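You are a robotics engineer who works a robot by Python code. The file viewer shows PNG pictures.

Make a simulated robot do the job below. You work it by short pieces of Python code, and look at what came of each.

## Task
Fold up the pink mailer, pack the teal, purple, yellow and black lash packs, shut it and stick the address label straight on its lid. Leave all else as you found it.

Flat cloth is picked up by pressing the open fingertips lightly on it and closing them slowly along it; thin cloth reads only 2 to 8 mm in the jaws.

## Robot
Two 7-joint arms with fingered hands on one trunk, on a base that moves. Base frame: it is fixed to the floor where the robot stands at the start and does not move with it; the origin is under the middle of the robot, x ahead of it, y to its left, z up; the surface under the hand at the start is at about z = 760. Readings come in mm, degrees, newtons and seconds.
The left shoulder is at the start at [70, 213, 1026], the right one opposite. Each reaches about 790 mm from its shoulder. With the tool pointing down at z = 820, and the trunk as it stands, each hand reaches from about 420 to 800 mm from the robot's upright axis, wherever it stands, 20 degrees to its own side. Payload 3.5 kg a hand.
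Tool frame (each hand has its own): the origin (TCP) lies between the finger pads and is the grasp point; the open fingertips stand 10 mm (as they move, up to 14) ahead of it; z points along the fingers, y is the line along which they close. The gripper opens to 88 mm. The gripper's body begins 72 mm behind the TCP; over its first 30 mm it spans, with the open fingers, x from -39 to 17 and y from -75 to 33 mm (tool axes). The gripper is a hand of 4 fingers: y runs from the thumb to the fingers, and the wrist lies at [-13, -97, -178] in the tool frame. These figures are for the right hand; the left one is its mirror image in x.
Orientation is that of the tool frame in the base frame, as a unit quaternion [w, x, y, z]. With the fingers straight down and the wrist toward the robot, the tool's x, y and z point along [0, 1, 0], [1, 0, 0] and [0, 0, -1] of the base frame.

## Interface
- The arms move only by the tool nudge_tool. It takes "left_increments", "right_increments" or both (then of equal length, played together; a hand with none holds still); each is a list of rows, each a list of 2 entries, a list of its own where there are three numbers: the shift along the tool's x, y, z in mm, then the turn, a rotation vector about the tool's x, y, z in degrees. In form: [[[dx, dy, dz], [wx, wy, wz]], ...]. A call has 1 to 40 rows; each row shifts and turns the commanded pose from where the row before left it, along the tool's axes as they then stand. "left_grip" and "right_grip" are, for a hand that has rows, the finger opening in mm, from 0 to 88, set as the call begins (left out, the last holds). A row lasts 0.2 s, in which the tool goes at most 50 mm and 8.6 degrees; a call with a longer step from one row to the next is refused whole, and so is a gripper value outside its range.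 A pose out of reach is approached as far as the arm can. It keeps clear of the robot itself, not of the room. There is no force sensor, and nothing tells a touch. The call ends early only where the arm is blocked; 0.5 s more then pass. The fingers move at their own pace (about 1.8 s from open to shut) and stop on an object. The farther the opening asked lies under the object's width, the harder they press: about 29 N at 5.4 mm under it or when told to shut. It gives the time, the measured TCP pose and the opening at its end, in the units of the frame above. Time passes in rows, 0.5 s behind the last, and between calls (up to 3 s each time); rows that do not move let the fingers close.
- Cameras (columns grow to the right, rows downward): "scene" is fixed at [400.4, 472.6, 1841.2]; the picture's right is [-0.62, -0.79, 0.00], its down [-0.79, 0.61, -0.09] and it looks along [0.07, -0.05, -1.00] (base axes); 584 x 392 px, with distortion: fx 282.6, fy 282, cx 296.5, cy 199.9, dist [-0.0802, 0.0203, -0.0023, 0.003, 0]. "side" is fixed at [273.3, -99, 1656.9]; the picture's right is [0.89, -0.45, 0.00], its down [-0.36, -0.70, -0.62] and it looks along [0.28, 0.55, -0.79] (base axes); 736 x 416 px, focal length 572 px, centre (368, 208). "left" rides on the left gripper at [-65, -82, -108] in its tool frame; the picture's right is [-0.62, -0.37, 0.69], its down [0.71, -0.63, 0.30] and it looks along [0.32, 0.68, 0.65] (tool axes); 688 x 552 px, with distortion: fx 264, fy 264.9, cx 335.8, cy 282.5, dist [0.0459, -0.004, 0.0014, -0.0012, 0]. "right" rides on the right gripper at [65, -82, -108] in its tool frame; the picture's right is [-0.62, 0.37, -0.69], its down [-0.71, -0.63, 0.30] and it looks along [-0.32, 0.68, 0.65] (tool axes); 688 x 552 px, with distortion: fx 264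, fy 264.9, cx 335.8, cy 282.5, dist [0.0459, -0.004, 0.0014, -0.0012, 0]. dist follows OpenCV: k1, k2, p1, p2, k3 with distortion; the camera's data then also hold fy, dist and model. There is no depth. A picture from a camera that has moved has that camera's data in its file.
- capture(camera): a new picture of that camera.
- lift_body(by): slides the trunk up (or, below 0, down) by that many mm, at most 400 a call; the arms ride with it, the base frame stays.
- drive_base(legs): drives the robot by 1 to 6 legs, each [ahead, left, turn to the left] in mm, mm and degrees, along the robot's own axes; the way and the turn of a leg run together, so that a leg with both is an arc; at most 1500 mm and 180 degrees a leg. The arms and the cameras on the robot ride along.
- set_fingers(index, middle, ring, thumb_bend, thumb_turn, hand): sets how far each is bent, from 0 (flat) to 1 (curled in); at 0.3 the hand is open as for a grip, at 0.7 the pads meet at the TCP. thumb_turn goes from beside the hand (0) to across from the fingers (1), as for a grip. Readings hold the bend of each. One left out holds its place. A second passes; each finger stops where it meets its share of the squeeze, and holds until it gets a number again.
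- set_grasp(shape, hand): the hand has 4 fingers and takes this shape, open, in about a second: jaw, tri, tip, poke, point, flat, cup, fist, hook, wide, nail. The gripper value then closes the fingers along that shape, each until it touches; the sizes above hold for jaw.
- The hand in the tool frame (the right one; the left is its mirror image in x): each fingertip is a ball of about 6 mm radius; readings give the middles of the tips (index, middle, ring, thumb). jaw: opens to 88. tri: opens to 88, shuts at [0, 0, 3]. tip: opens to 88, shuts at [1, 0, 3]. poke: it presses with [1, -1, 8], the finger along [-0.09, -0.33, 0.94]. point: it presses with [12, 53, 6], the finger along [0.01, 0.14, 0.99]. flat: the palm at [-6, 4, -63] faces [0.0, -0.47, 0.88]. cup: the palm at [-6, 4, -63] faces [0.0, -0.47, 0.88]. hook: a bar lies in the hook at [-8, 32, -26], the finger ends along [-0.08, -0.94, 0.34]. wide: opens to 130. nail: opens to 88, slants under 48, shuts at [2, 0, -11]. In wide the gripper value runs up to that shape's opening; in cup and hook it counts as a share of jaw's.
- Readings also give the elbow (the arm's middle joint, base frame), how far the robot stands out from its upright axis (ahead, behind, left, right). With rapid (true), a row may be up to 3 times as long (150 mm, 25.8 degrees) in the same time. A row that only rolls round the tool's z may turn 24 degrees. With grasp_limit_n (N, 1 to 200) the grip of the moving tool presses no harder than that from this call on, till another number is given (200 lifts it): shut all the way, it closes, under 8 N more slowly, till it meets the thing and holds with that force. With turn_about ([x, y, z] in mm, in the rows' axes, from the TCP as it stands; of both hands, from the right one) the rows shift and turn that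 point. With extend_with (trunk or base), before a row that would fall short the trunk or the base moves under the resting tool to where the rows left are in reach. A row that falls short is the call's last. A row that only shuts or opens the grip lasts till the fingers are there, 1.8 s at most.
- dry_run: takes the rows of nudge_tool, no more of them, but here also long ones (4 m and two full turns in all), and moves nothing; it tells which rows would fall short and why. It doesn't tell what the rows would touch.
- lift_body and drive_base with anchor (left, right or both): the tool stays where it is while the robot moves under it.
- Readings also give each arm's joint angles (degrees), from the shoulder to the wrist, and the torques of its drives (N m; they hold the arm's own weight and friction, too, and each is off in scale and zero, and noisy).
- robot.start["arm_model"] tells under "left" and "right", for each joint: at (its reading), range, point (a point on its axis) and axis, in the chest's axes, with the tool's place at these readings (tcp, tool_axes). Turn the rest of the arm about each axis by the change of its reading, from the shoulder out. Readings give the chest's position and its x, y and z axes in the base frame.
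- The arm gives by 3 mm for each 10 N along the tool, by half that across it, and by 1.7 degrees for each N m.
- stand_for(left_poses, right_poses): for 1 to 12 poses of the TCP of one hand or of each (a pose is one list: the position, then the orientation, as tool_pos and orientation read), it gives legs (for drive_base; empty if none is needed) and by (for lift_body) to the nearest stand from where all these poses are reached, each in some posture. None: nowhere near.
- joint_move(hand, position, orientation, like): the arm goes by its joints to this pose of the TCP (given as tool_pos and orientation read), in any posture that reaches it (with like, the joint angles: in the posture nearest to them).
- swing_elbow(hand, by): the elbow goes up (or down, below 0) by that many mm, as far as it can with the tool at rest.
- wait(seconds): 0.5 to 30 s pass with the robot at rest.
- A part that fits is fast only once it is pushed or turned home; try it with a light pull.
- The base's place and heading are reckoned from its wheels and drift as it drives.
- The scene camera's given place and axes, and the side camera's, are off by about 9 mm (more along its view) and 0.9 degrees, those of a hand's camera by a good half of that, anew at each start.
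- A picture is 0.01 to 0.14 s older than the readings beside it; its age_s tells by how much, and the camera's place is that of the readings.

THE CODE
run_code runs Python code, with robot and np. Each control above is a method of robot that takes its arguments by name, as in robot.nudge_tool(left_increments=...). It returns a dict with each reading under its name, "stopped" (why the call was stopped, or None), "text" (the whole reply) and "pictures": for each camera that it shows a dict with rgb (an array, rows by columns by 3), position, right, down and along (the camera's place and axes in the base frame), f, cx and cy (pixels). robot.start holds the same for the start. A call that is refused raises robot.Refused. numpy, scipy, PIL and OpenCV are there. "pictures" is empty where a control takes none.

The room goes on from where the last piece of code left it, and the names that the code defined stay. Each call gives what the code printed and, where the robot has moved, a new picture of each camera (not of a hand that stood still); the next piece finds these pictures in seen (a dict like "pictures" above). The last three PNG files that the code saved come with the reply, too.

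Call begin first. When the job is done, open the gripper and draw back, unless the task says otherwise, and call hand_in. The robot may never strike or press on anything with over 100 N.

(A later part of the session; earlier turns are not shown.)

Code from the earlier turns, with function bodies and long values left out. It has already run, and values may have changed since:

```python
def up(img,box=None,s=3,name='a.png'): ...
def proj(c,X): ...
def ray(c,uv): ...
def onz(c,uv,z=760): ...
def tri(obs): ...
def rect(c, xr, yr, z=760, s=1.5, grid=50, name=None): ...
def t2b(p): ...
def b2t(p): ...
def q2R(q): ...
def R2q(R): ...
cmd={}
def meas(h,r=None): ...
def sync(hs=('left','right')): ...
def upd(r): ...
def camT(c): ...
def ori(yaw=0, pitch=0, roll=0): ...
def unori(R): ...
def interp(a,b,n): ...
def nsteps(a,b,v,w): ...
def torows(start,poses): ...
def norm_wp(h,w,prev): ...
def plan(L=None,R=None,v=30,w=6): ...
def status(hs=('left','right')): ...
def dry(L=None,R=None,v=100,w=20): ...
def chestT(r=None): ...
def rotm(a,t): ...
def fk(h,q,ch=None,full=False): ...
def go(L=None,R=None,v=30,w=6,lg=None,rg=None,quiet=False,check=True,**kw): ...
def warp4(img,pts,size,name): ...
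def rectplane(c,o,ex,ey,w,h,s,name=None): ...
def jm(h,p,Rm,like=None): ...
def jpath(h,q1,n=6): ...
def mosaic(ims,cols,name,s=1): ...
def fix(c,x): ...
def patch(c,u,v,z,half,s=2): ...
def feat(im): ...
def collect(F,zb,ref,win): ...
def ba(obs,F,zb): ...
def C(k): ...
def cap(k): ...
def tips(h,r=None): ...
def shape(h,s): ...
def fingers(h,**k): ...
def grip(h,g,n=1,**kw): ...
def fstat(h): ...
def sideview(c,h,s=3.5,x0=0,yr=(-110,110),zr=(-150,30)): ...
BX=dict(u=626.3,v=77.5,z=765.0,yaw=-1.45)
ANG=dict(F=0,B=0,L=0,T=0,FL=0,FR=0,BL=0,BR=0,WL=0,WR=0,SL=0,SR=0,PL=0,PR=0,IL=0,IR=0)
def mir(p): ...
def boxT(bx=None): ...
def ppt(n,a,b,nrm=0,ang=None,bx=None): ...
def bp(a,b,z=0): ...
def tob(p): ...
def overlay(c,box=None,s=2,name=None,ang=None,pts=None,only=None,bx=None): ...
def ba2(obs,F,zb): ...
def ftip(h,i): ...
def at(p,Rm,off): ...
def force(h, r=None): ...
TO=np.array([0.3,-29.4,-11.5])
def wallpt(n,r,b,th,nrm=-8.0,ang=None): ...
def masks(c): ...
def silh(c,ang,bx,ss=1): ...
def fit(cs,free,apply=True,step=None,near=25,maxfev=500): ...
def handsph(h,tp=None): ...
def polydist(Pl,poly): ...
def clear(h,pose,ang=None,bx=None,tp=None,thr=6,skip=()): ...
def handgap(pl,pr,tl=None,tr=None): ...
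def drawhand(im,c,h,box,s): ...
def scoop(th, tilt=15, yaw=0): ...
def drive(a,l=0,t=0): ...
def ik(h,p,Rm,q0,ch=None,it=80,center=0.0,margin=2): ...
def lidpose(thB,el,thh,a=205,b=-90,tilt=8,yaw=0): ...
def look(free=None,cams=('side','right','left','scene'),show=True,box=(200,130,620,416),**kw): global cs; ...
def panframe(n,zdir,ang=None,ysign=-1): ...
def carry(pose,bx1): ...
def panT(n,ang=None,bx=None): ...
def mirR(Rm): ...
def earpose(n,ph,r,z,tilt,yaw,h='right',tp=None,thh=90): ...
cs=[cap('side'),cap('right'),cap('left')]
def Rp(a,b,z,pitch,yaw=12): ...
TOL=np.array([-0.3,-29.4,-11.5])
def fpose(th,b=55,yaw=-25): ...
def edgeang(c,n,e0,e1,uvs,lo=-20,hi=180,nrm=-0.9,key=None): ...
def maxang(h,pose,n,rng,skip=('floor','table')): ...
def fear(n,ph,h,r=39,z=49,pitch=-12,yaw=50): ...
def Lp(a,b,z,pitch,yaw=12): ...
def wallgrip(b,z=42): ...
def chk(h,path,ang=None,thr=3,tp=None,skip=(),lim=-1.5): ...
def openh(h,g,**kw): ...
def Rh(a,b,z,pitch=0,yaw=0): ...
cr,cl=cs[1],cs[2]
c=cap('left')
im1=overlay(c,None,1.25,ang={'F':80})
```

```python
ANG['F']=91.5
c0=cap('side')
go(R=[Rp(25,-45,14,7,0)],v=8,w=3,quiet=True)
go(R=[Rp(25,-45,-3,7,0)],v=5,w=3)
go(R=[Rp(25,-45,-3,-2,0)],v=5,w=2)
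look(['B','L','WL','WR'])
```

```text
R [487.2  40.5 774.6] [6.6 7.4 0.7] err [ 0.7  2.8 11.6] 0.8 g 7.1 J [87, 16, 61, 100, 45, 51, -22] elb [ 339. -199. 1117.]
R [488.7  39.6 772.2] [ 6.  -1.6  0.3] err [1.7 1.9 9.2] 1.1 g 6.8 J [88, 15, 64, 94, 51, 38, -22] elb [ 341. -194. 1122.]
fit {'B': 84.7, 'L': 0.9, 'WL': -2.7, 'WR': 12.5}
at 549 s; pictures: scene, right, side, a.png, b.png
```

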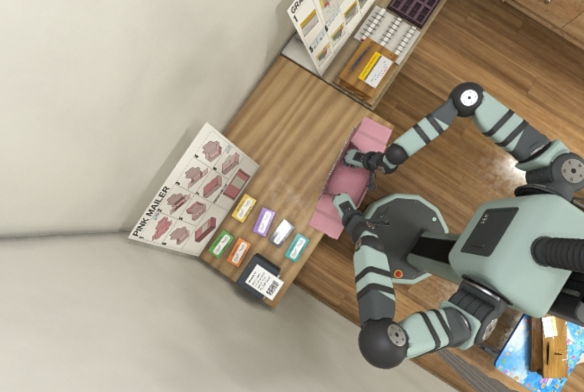

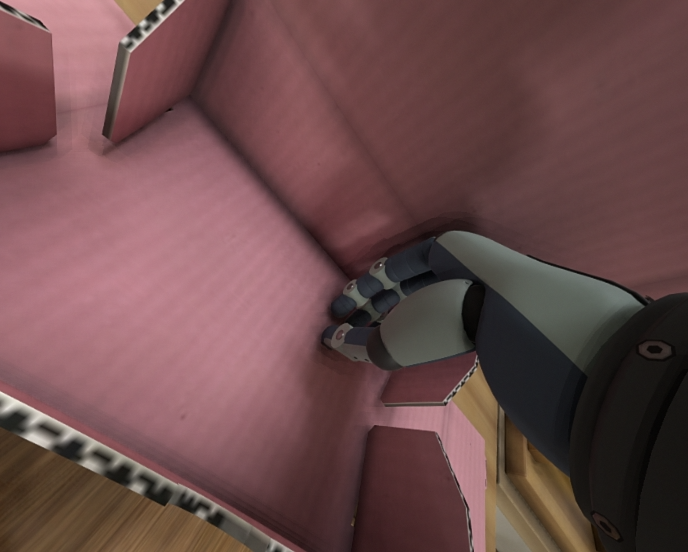

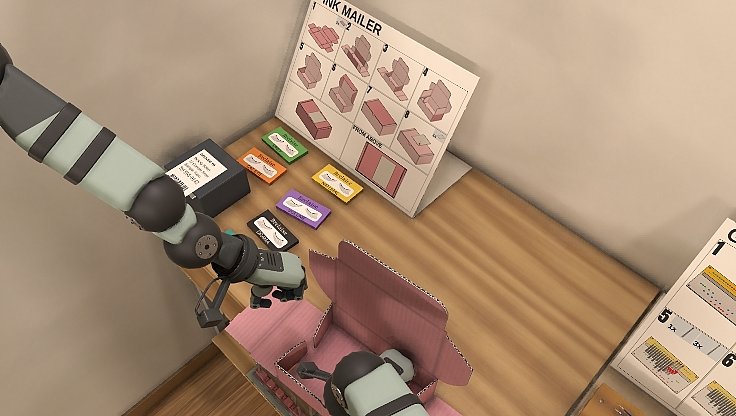

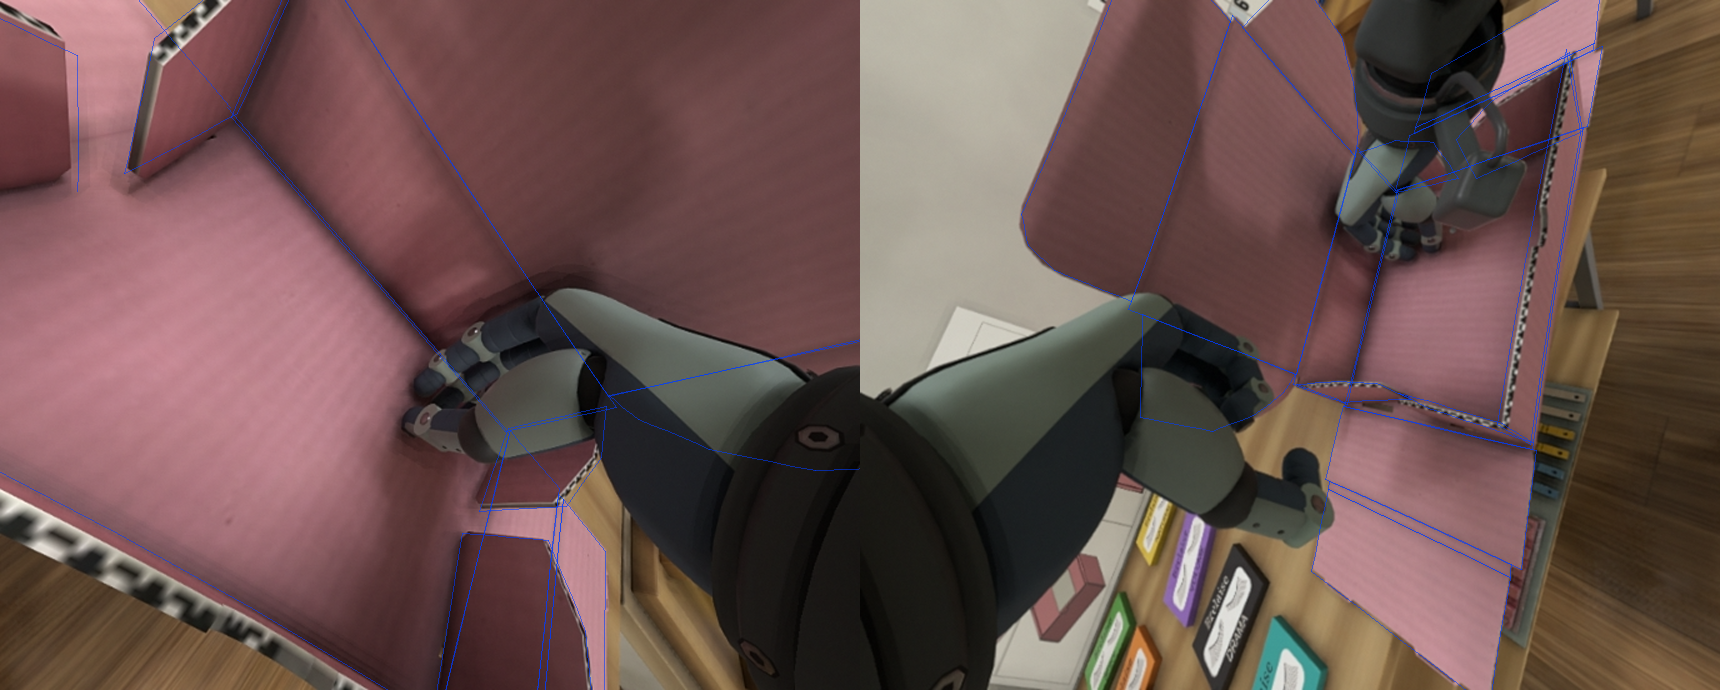

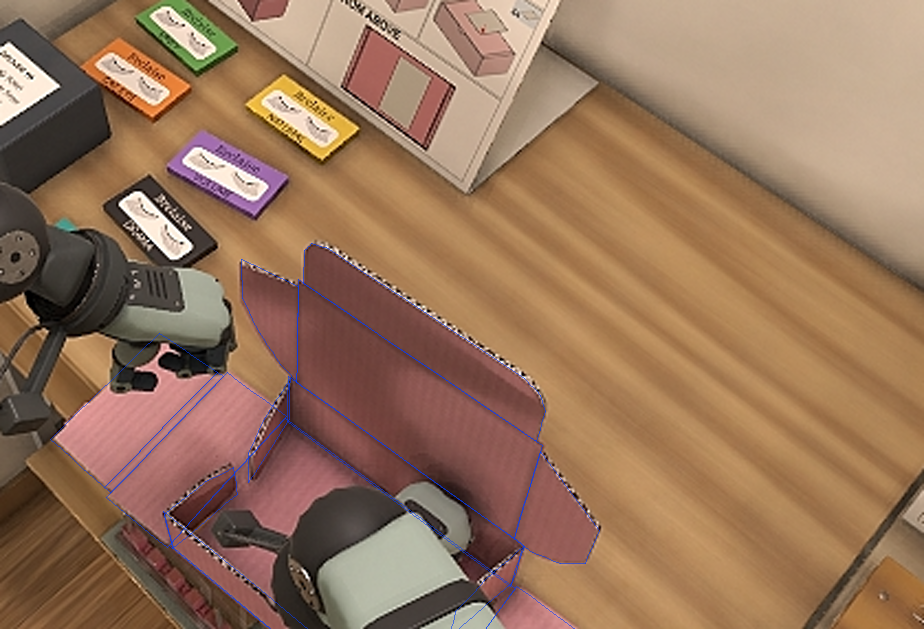

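```python
ANG['WL']=2
def sang(S_,psi,sd='L'): return {'S'+sd:S_,'P'+sd:psi/2,'I'+sd:psi/2}
def tpose(S_,psi,r,a,pitch,dy=0,nrm=-7.8,sd='L'):
    sg=1 if sd=='L' else -1
    return at(ppt('I'+sd,a,sg*(178.5+r),nrm,sang(S_,psi,sd)),ori(BX['yaw']-sg*(90-dy),pitch),TOL if sg>0 else TO)
TP=[(0,0,80,-38,22,-12),(0,0,53,-38,22,-12),(0,0,53,-38,22,-7.8),(8,6,52,-38,22,-7.8),(18,12,50,-34,20,-7.8),(30,18,48,-25,16,-7.8),(45,22,47,-15,12,-7.8),(60,25,46,-5,10,-7.8),(75,27,45,0,8,-7.8),(90,30,45,0,8,-7.8),(90,55,45,0,8,-7.8),(90,75,45,0,10,-7.8)]
for S_,psi,r,a,p,n in TP:
    ps=tpose(S_,psi,r,a,p,nrm=n); print((S_,psi),ps[0].round(),clear('left',ps,sang(S_,psi),thr=8),handgap(ps,cmd['right']))
p0=tpose(0,0,80,-38,22,nrm=-12)
path=[(p0[0]+[0,0,110],p0[1]),p0]+[tpose(S_,psi,r,a,p,nrm=n) for S_,psi,r,a,p,n in TP[1:]]
dry(L=path)
chk('left',path[:2])
```

```text
(0, 0) [393. 295. 751.] {} (172, 'palm', 'cam')
(0, 0) [396. 268. 751.] {'thumb/IL': -4, 'thumbtip/IL': 4} (146, 'palm', 'cam')
(0, 0) [396. 268. 756.] {'thumb/IL': -4, 'thumbtip/IL': 0} (145, 'palm', 'cam')
(8, 6) [396. 267. 778.] {'thumb/IL': -3, 'thumbtip/IL': 0} (138, 'palm', 'cam')
(18, 12) [401. 259. 802.] {'thumb/IL': -2, 'thumbtip/IL': -1} (126, 'middle', 'cam')
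(30, 18) [412. 245. 826.] {'thumb/IL': 1, 'thumbtip/IL': -1} (106, 'middle', 'cam')
(45, 22) [425. 222. 847.] {'thumb/IL': 5, 'thumbtip/IL': -1} (85, 'middle', 'cam')
(60, 25) [438. 195. 862.] {'thumbtip/IL': -1} (66, 'index', 'cam')
(75, 27) [446. 166. 867.] {'indextip/IL': 8, 'thumbtip/IL': -1} (47, 'index', 'cam')
(90, 30) [450. 134. 866.] {'thumbtip/IL': -1} (32, 'index', 'cam')
(90, 55) [452. 116. 855.] {'thumbtip/IL': -1} (28, 'index', 'cam')
(90, 75) [454. 107. 842.] {'thumbtip/IL': -1} (26, 'index', 'wrist')
every row is in reach
left fingertips at the last pose, as now bent (base frame): [[388.0, 254.0, 879.0], [402.0, 251.0, 882.0], [413.0, 261.0, 888.0], [387.0, 266.0, 849.0]]
chk left {}
at 549 s; pictures: scene, side
```

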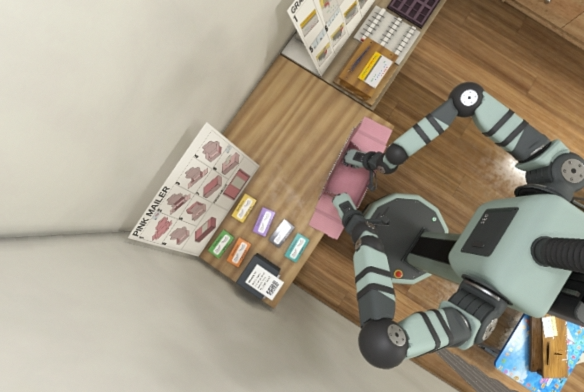

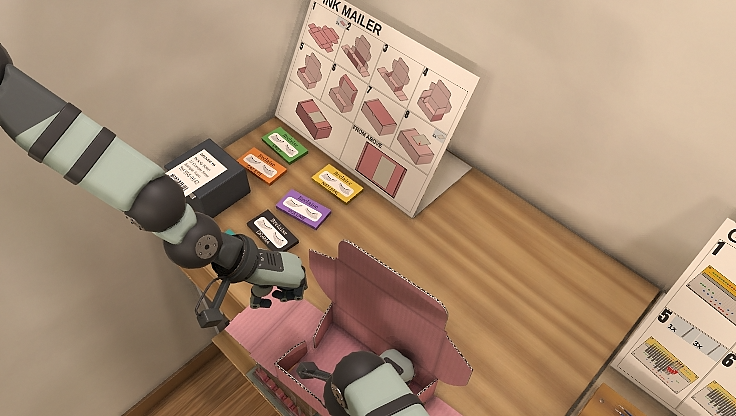

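```python
go(L=path[:1],v=30,w=7,quiet=True)
go(L=path[1:2],v=15,w=5)
fstat('left')
look()
```

```text
L [393.4 295.1 753.2] [-83.2  22.   -0.3] err [ 0.9 -0.1  1.8] 0.3 g 16.8 J [91, 52, 24, 88, -26, -40, -115] elb [ 239.  507. 1126.]
left fingers 16.8 [0.93, 0.93, 0.95, 0.38, 1.0] [[-4.4, -11.2, -38.4], [7.5, -2.8, -39.3], [21.4, -5.6, -46.0], [0.3, -28.2, -10.9]]
at 554 s; pictures: scene, left, side, a.png, b.png
```

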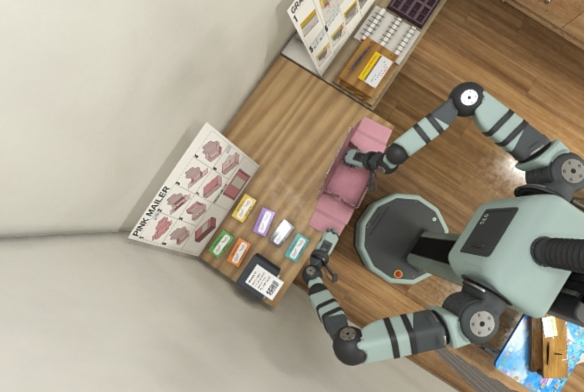

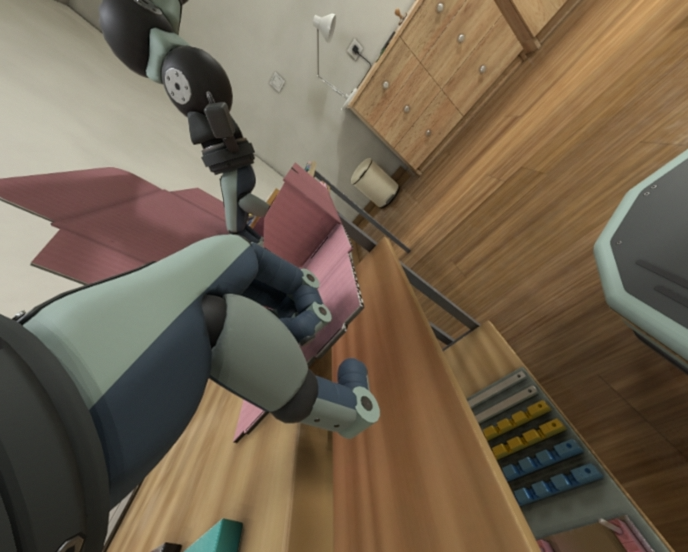

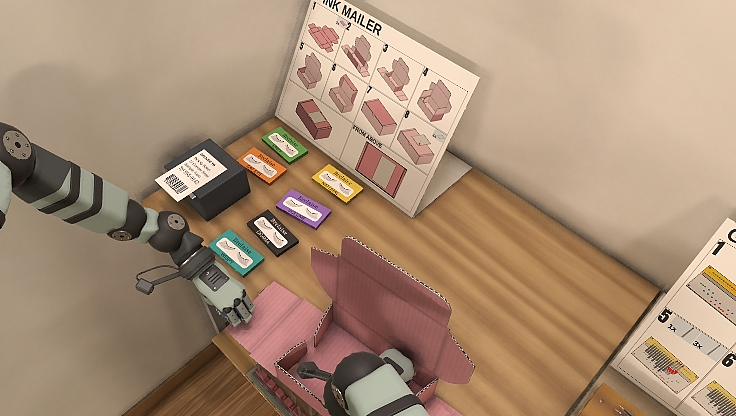

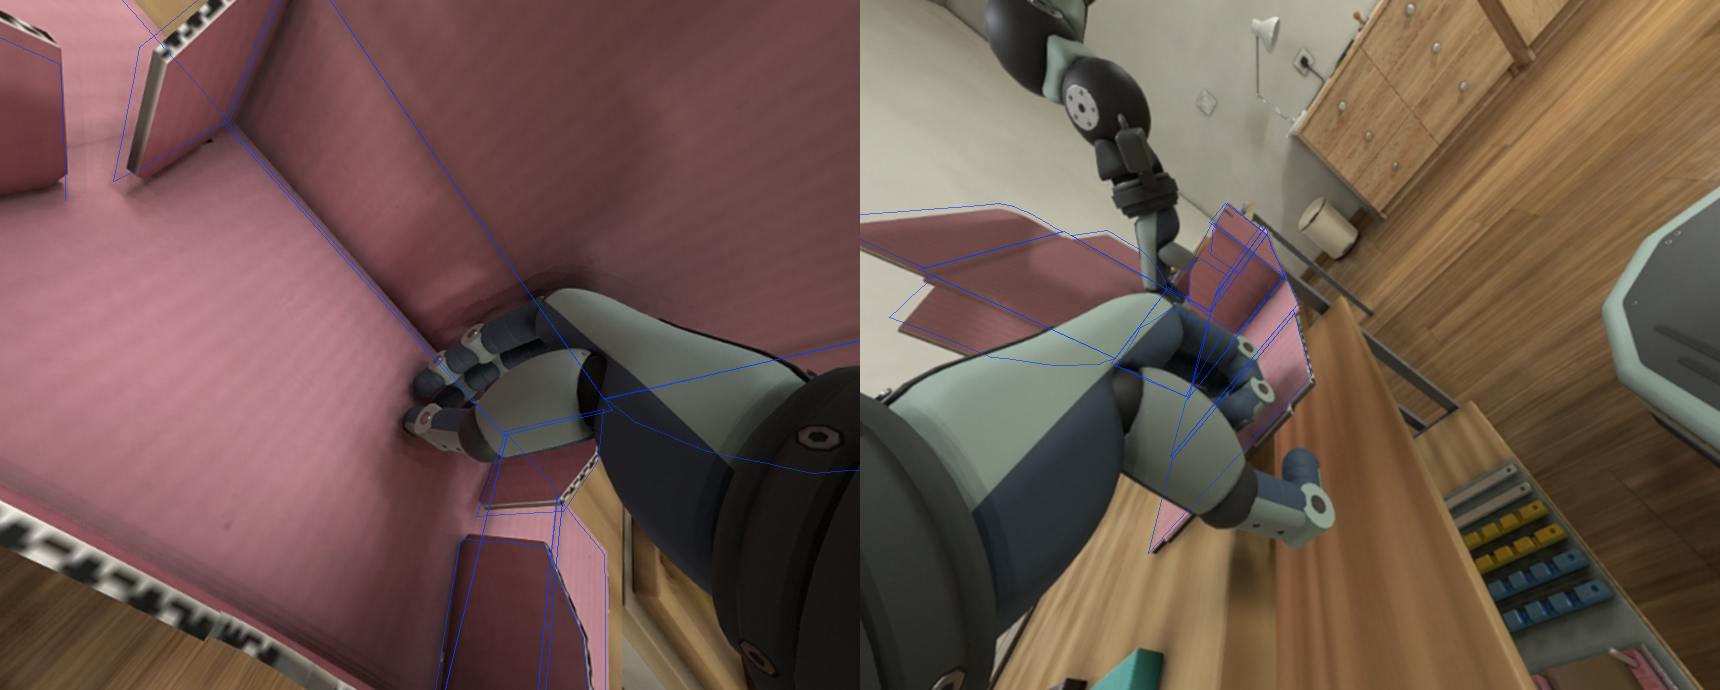

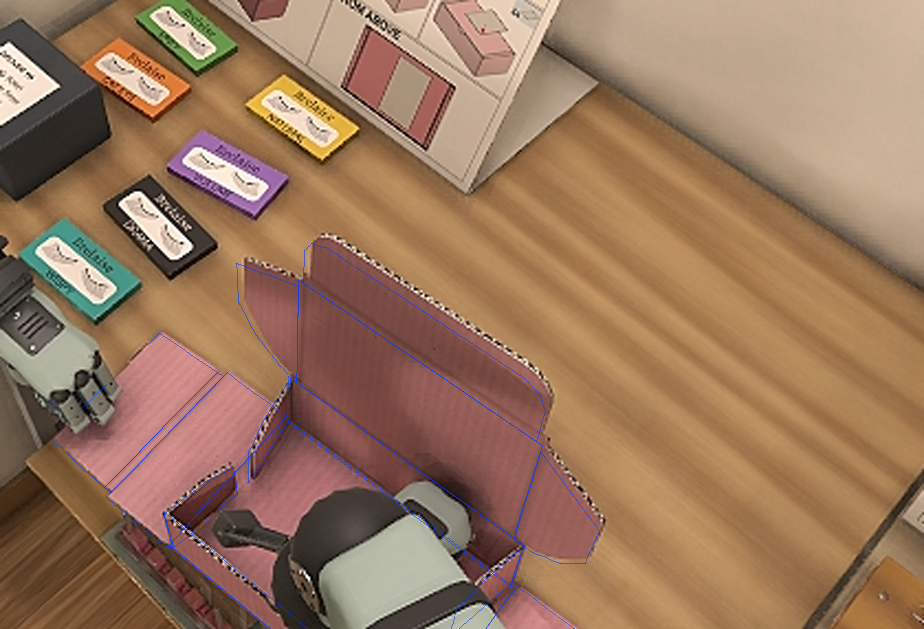

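```python
look(['B','L'],show=False)
go(L=[tpose(0,0,53,-38,22,nrm=-14)],v=6,w=3)
c1=cap('left')
go(L=path[4:6],v=6,w=3)
ANG.update(sang(18,12))
look()
mosaic([overlay(c1,(200,150,500,450),2.5,ang=sang(0,0)),overlay(cs[2],(200,150,500,450),2.5)],2,'a.png')
```

```text
fit {'B': 80.9, 'L': 3.5}
L [396.2 268.2 750.8] [-83.2  22.   -0.3] err [ 0.4 -0.1  1.4] 0.3 g 16.8 J [90, 49, 25, 89, -26, -36, -114] elb [ 249.  496. 1124.]
L [400.7 259.7 804. ] [-83.   20.2  -0.2] err [-0.2  0.7  1.5] 0.3 g 17.1 J [106, 51, 20, 100, -18, -34, -113] elb [ 246.  506. 1172.]
at 558 s; pictures: scene, left, side, b.png, a.png
```

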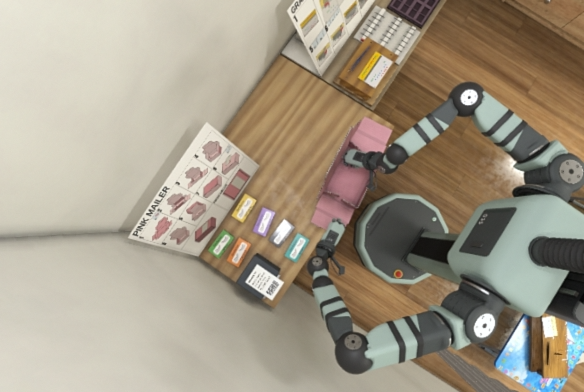

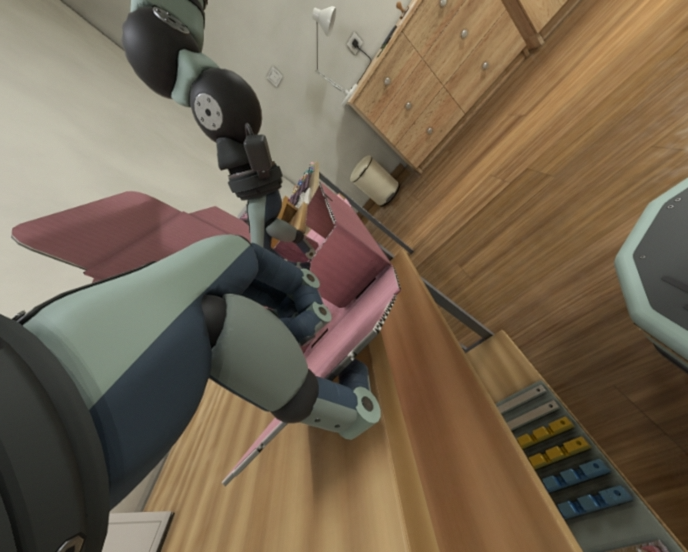

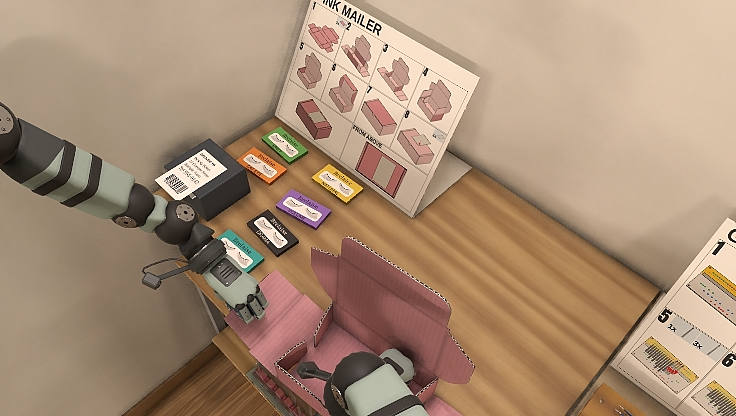

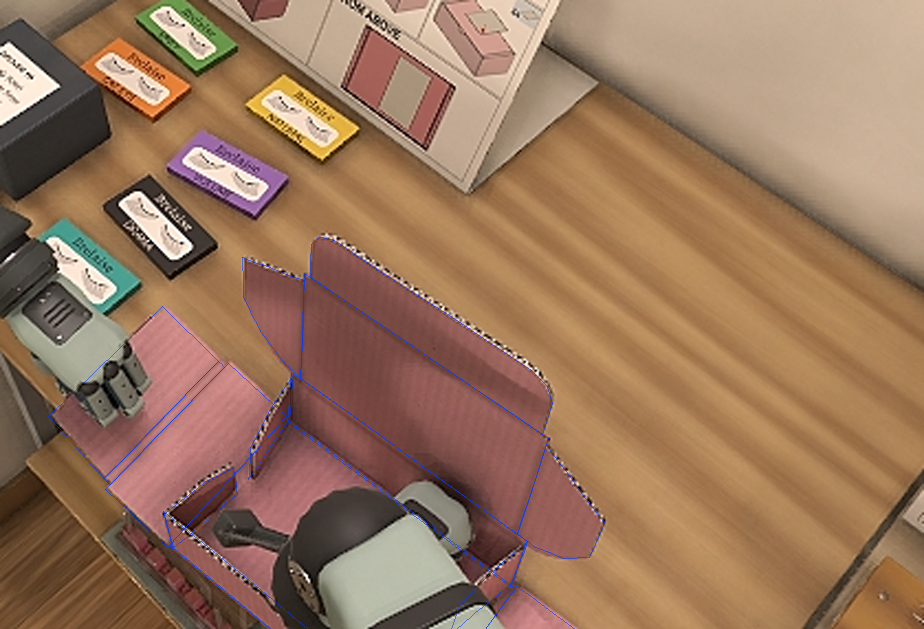

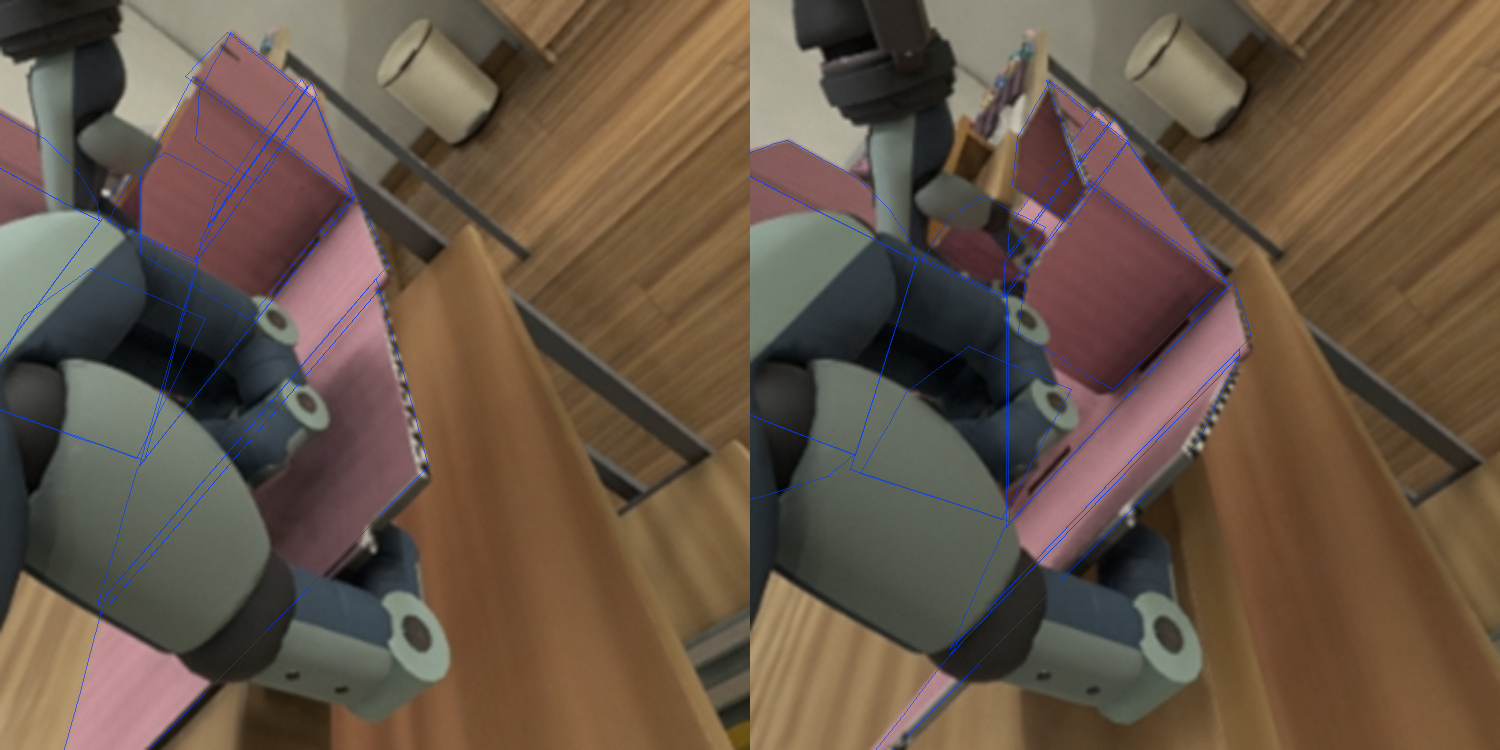

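```python
go(L=path[6:8],v=8,w=3,quiet=True)
c1=cap('left'); 
go(L=path[8:10],v=8,w=3)
ANG.update(sang(75,27))
look()
mosaic([overlay(c1,None,1.25,ang=sang(45,22)),overlay(cs[2],None,1.25)],2,'a.png')
```

```text
L [446.7 165.4 869.9] [-83.1   8.2  -0.3] err [ 0.3 -0.4  2.4] 0.3 g 17.1 J [117, 32, 28, 104, -6, -22, -94] elb [ 288.  431. 1242.]
at 563 s; pictures: scene, left, side, b.png, a.png
```

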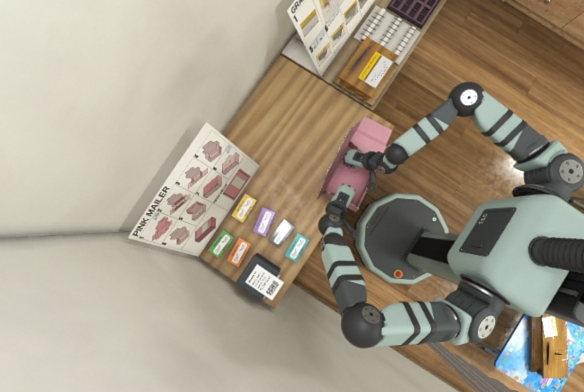

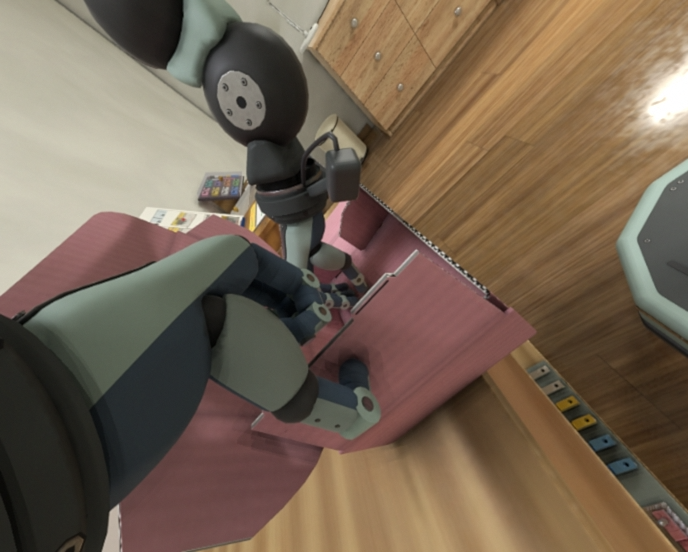

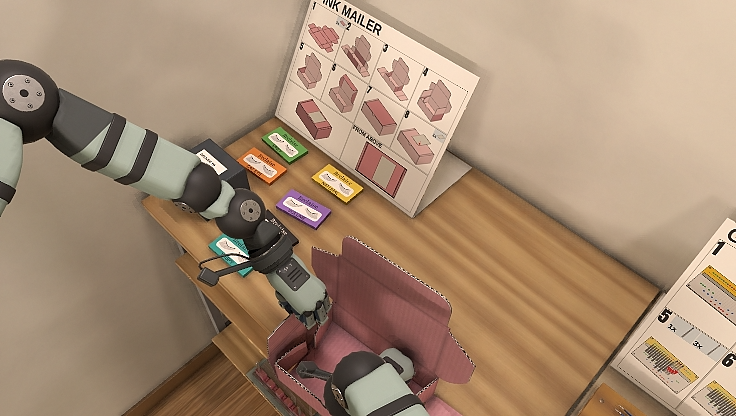

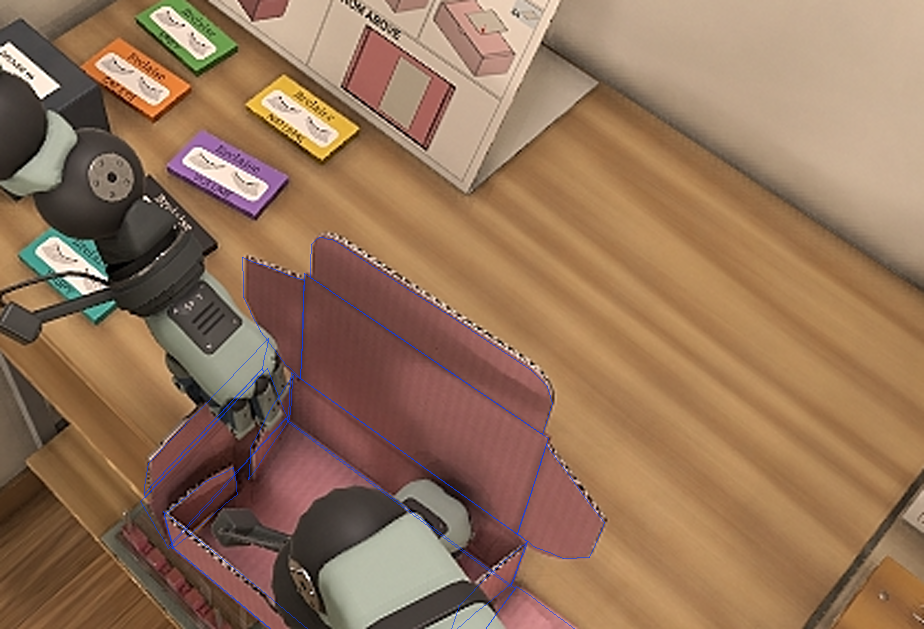

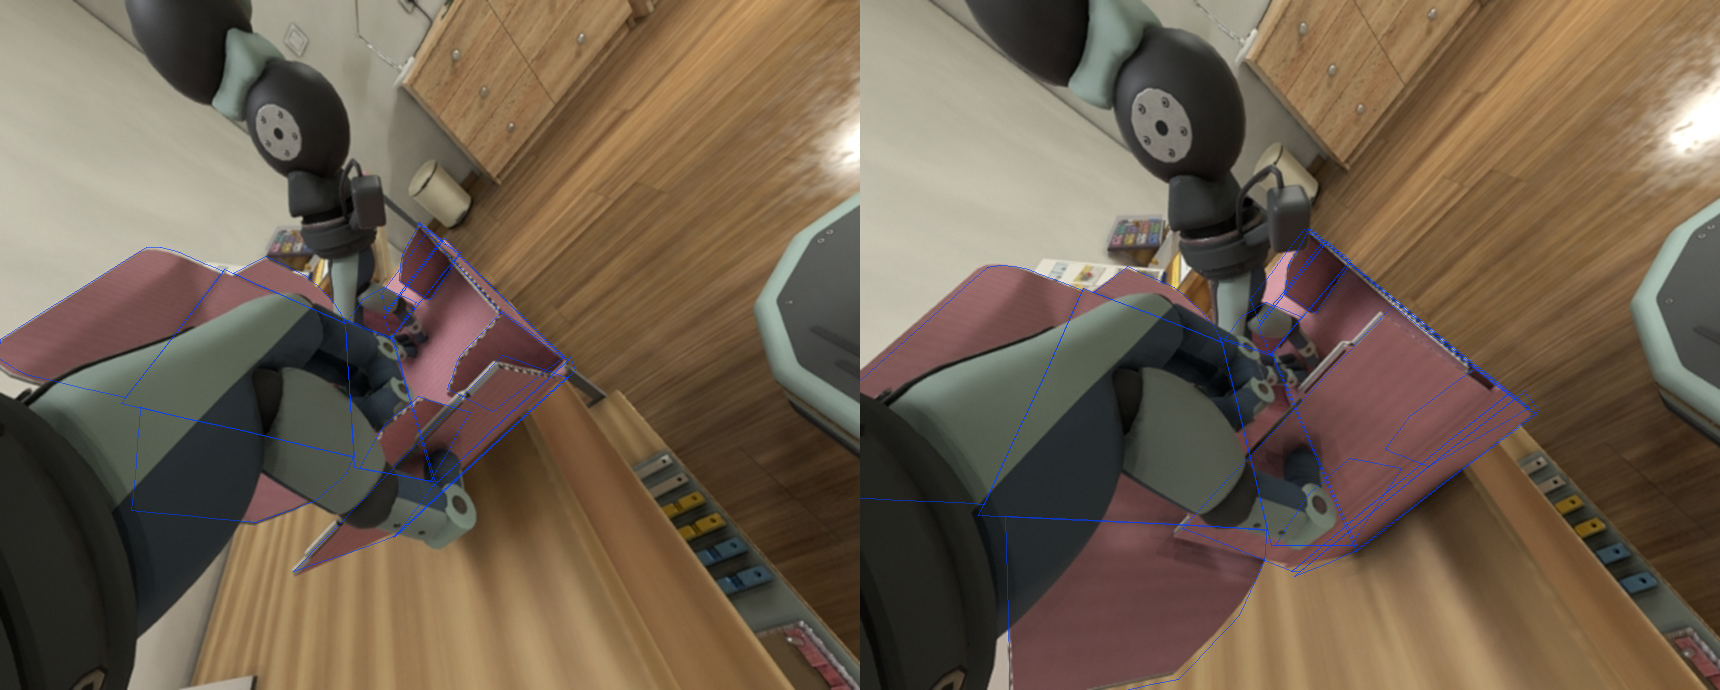

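```python
go(L=[tpose(90,30,45,2,8),tpose(90,55,45,2,8)],v=6,w=3,quiet=True)
c1=cap('left'); 
go(L=[tpose(90,80,45,2,10)],v=6,w=3)
ANG.update(sang(90,80))
look()
mosaic([overlay(c1,None,1.25,ang=sang(90,55)),overlay(cs[2],None,1.25)],2,'a.png')
```

```text
L [455.2 104.9 841.8] [-83.2  10.   -0. ] err [-0.6 -0.3  3.5] 0.2 g 17.1 J [108, 25, 34, 98, -7, -18, -92] elb [ 319.  394. 1207.]
at 566 s; pictures: scene, left, side, b.png, a.png
```

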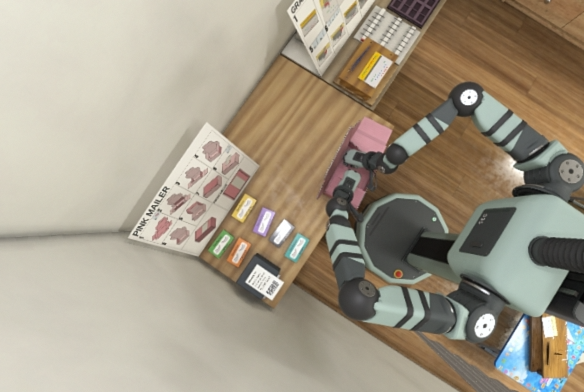

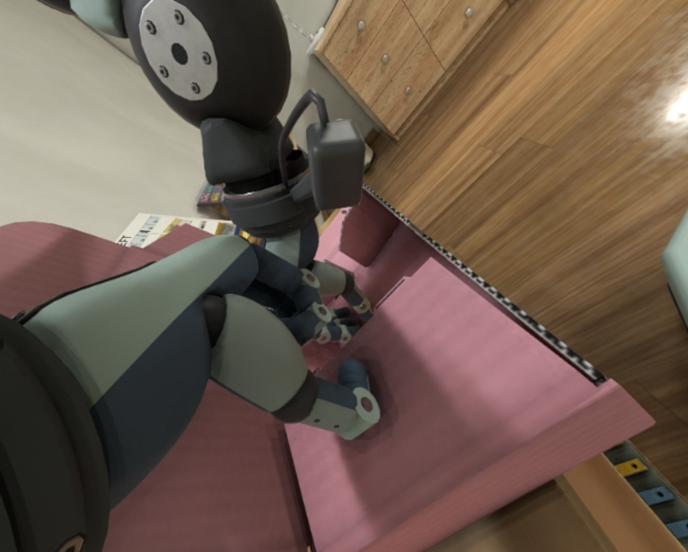

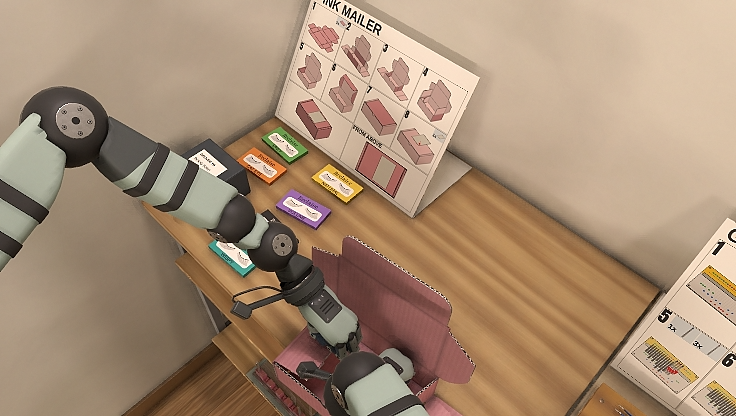

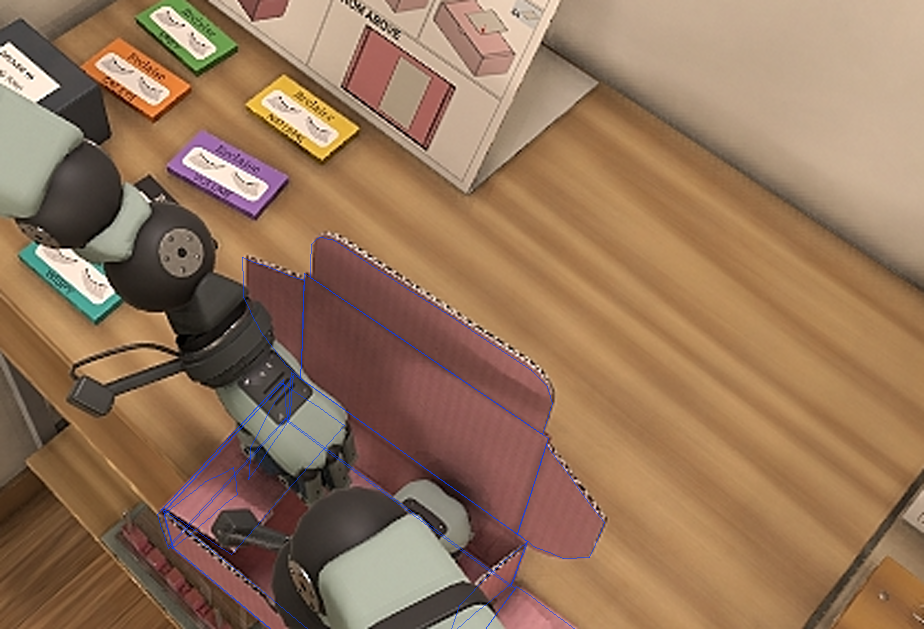

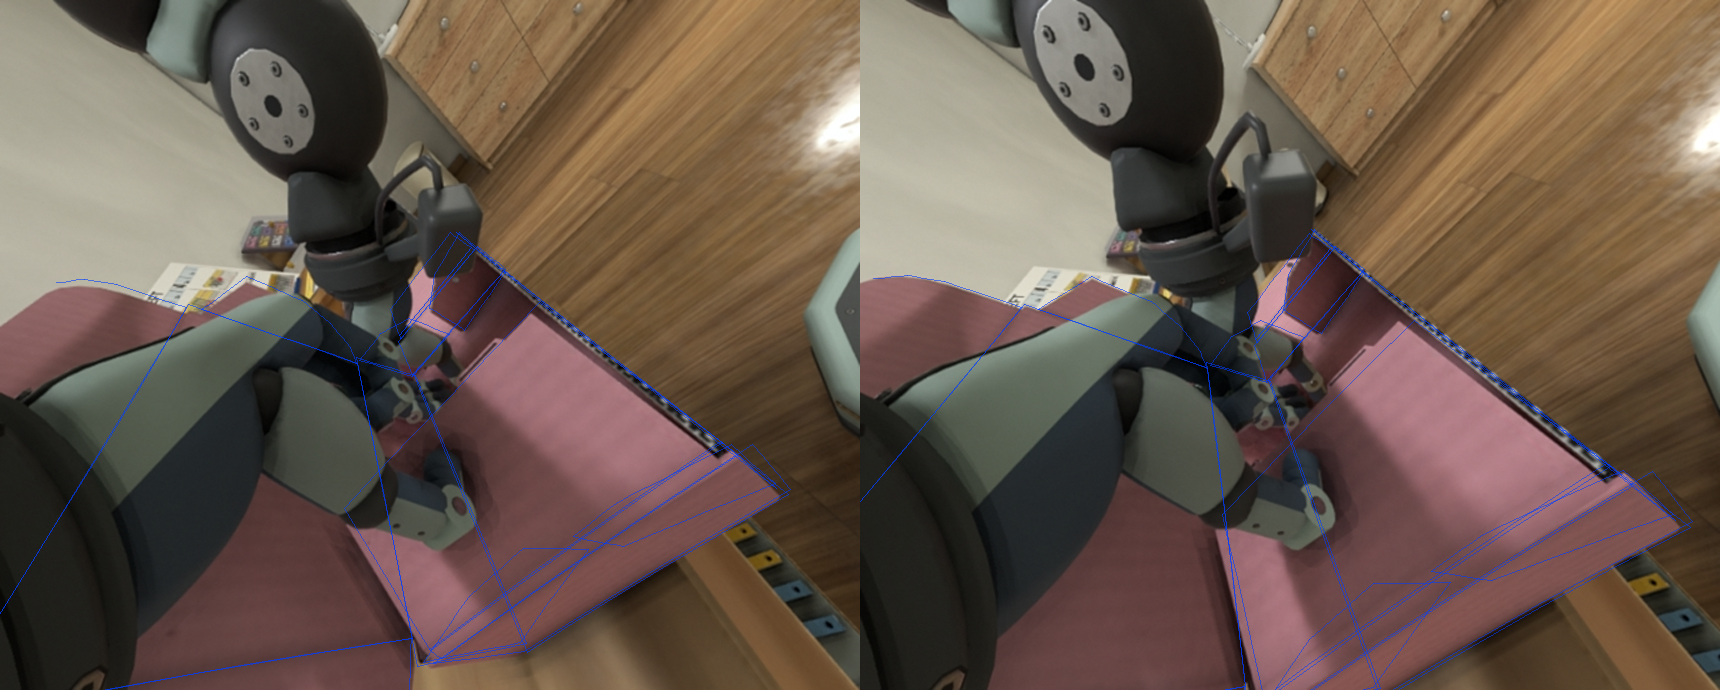

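```python
rel=[tpose(S_,psi,45,2,8) for S_,psi in [(86,65),(78,52),(68,40),(58,30),(48,22),(38,16)]]
go(L=rel,v=8,w=3,quiet=True)
p=cmd['left']; go(L=[(p[0]+[-10,15,75],p[1])],v=15)
ANG.update(sang(52,30))
look(['SL','PL','IL'])
```

```text
L [429.  253.5 906.8] [-83.3   7.9  -0.2] err [-0.8  0.6  1.2] 0.3 g 17.0 J [131, 44, 18, 108, -2, -33, -101] elb [ 233.  483. 1265.]
fit {'SL': 49.5, 'PL': 14.2, 'IL': 16.2}
at 573 s; pictures: scene, left, side, a.png, b.png
```

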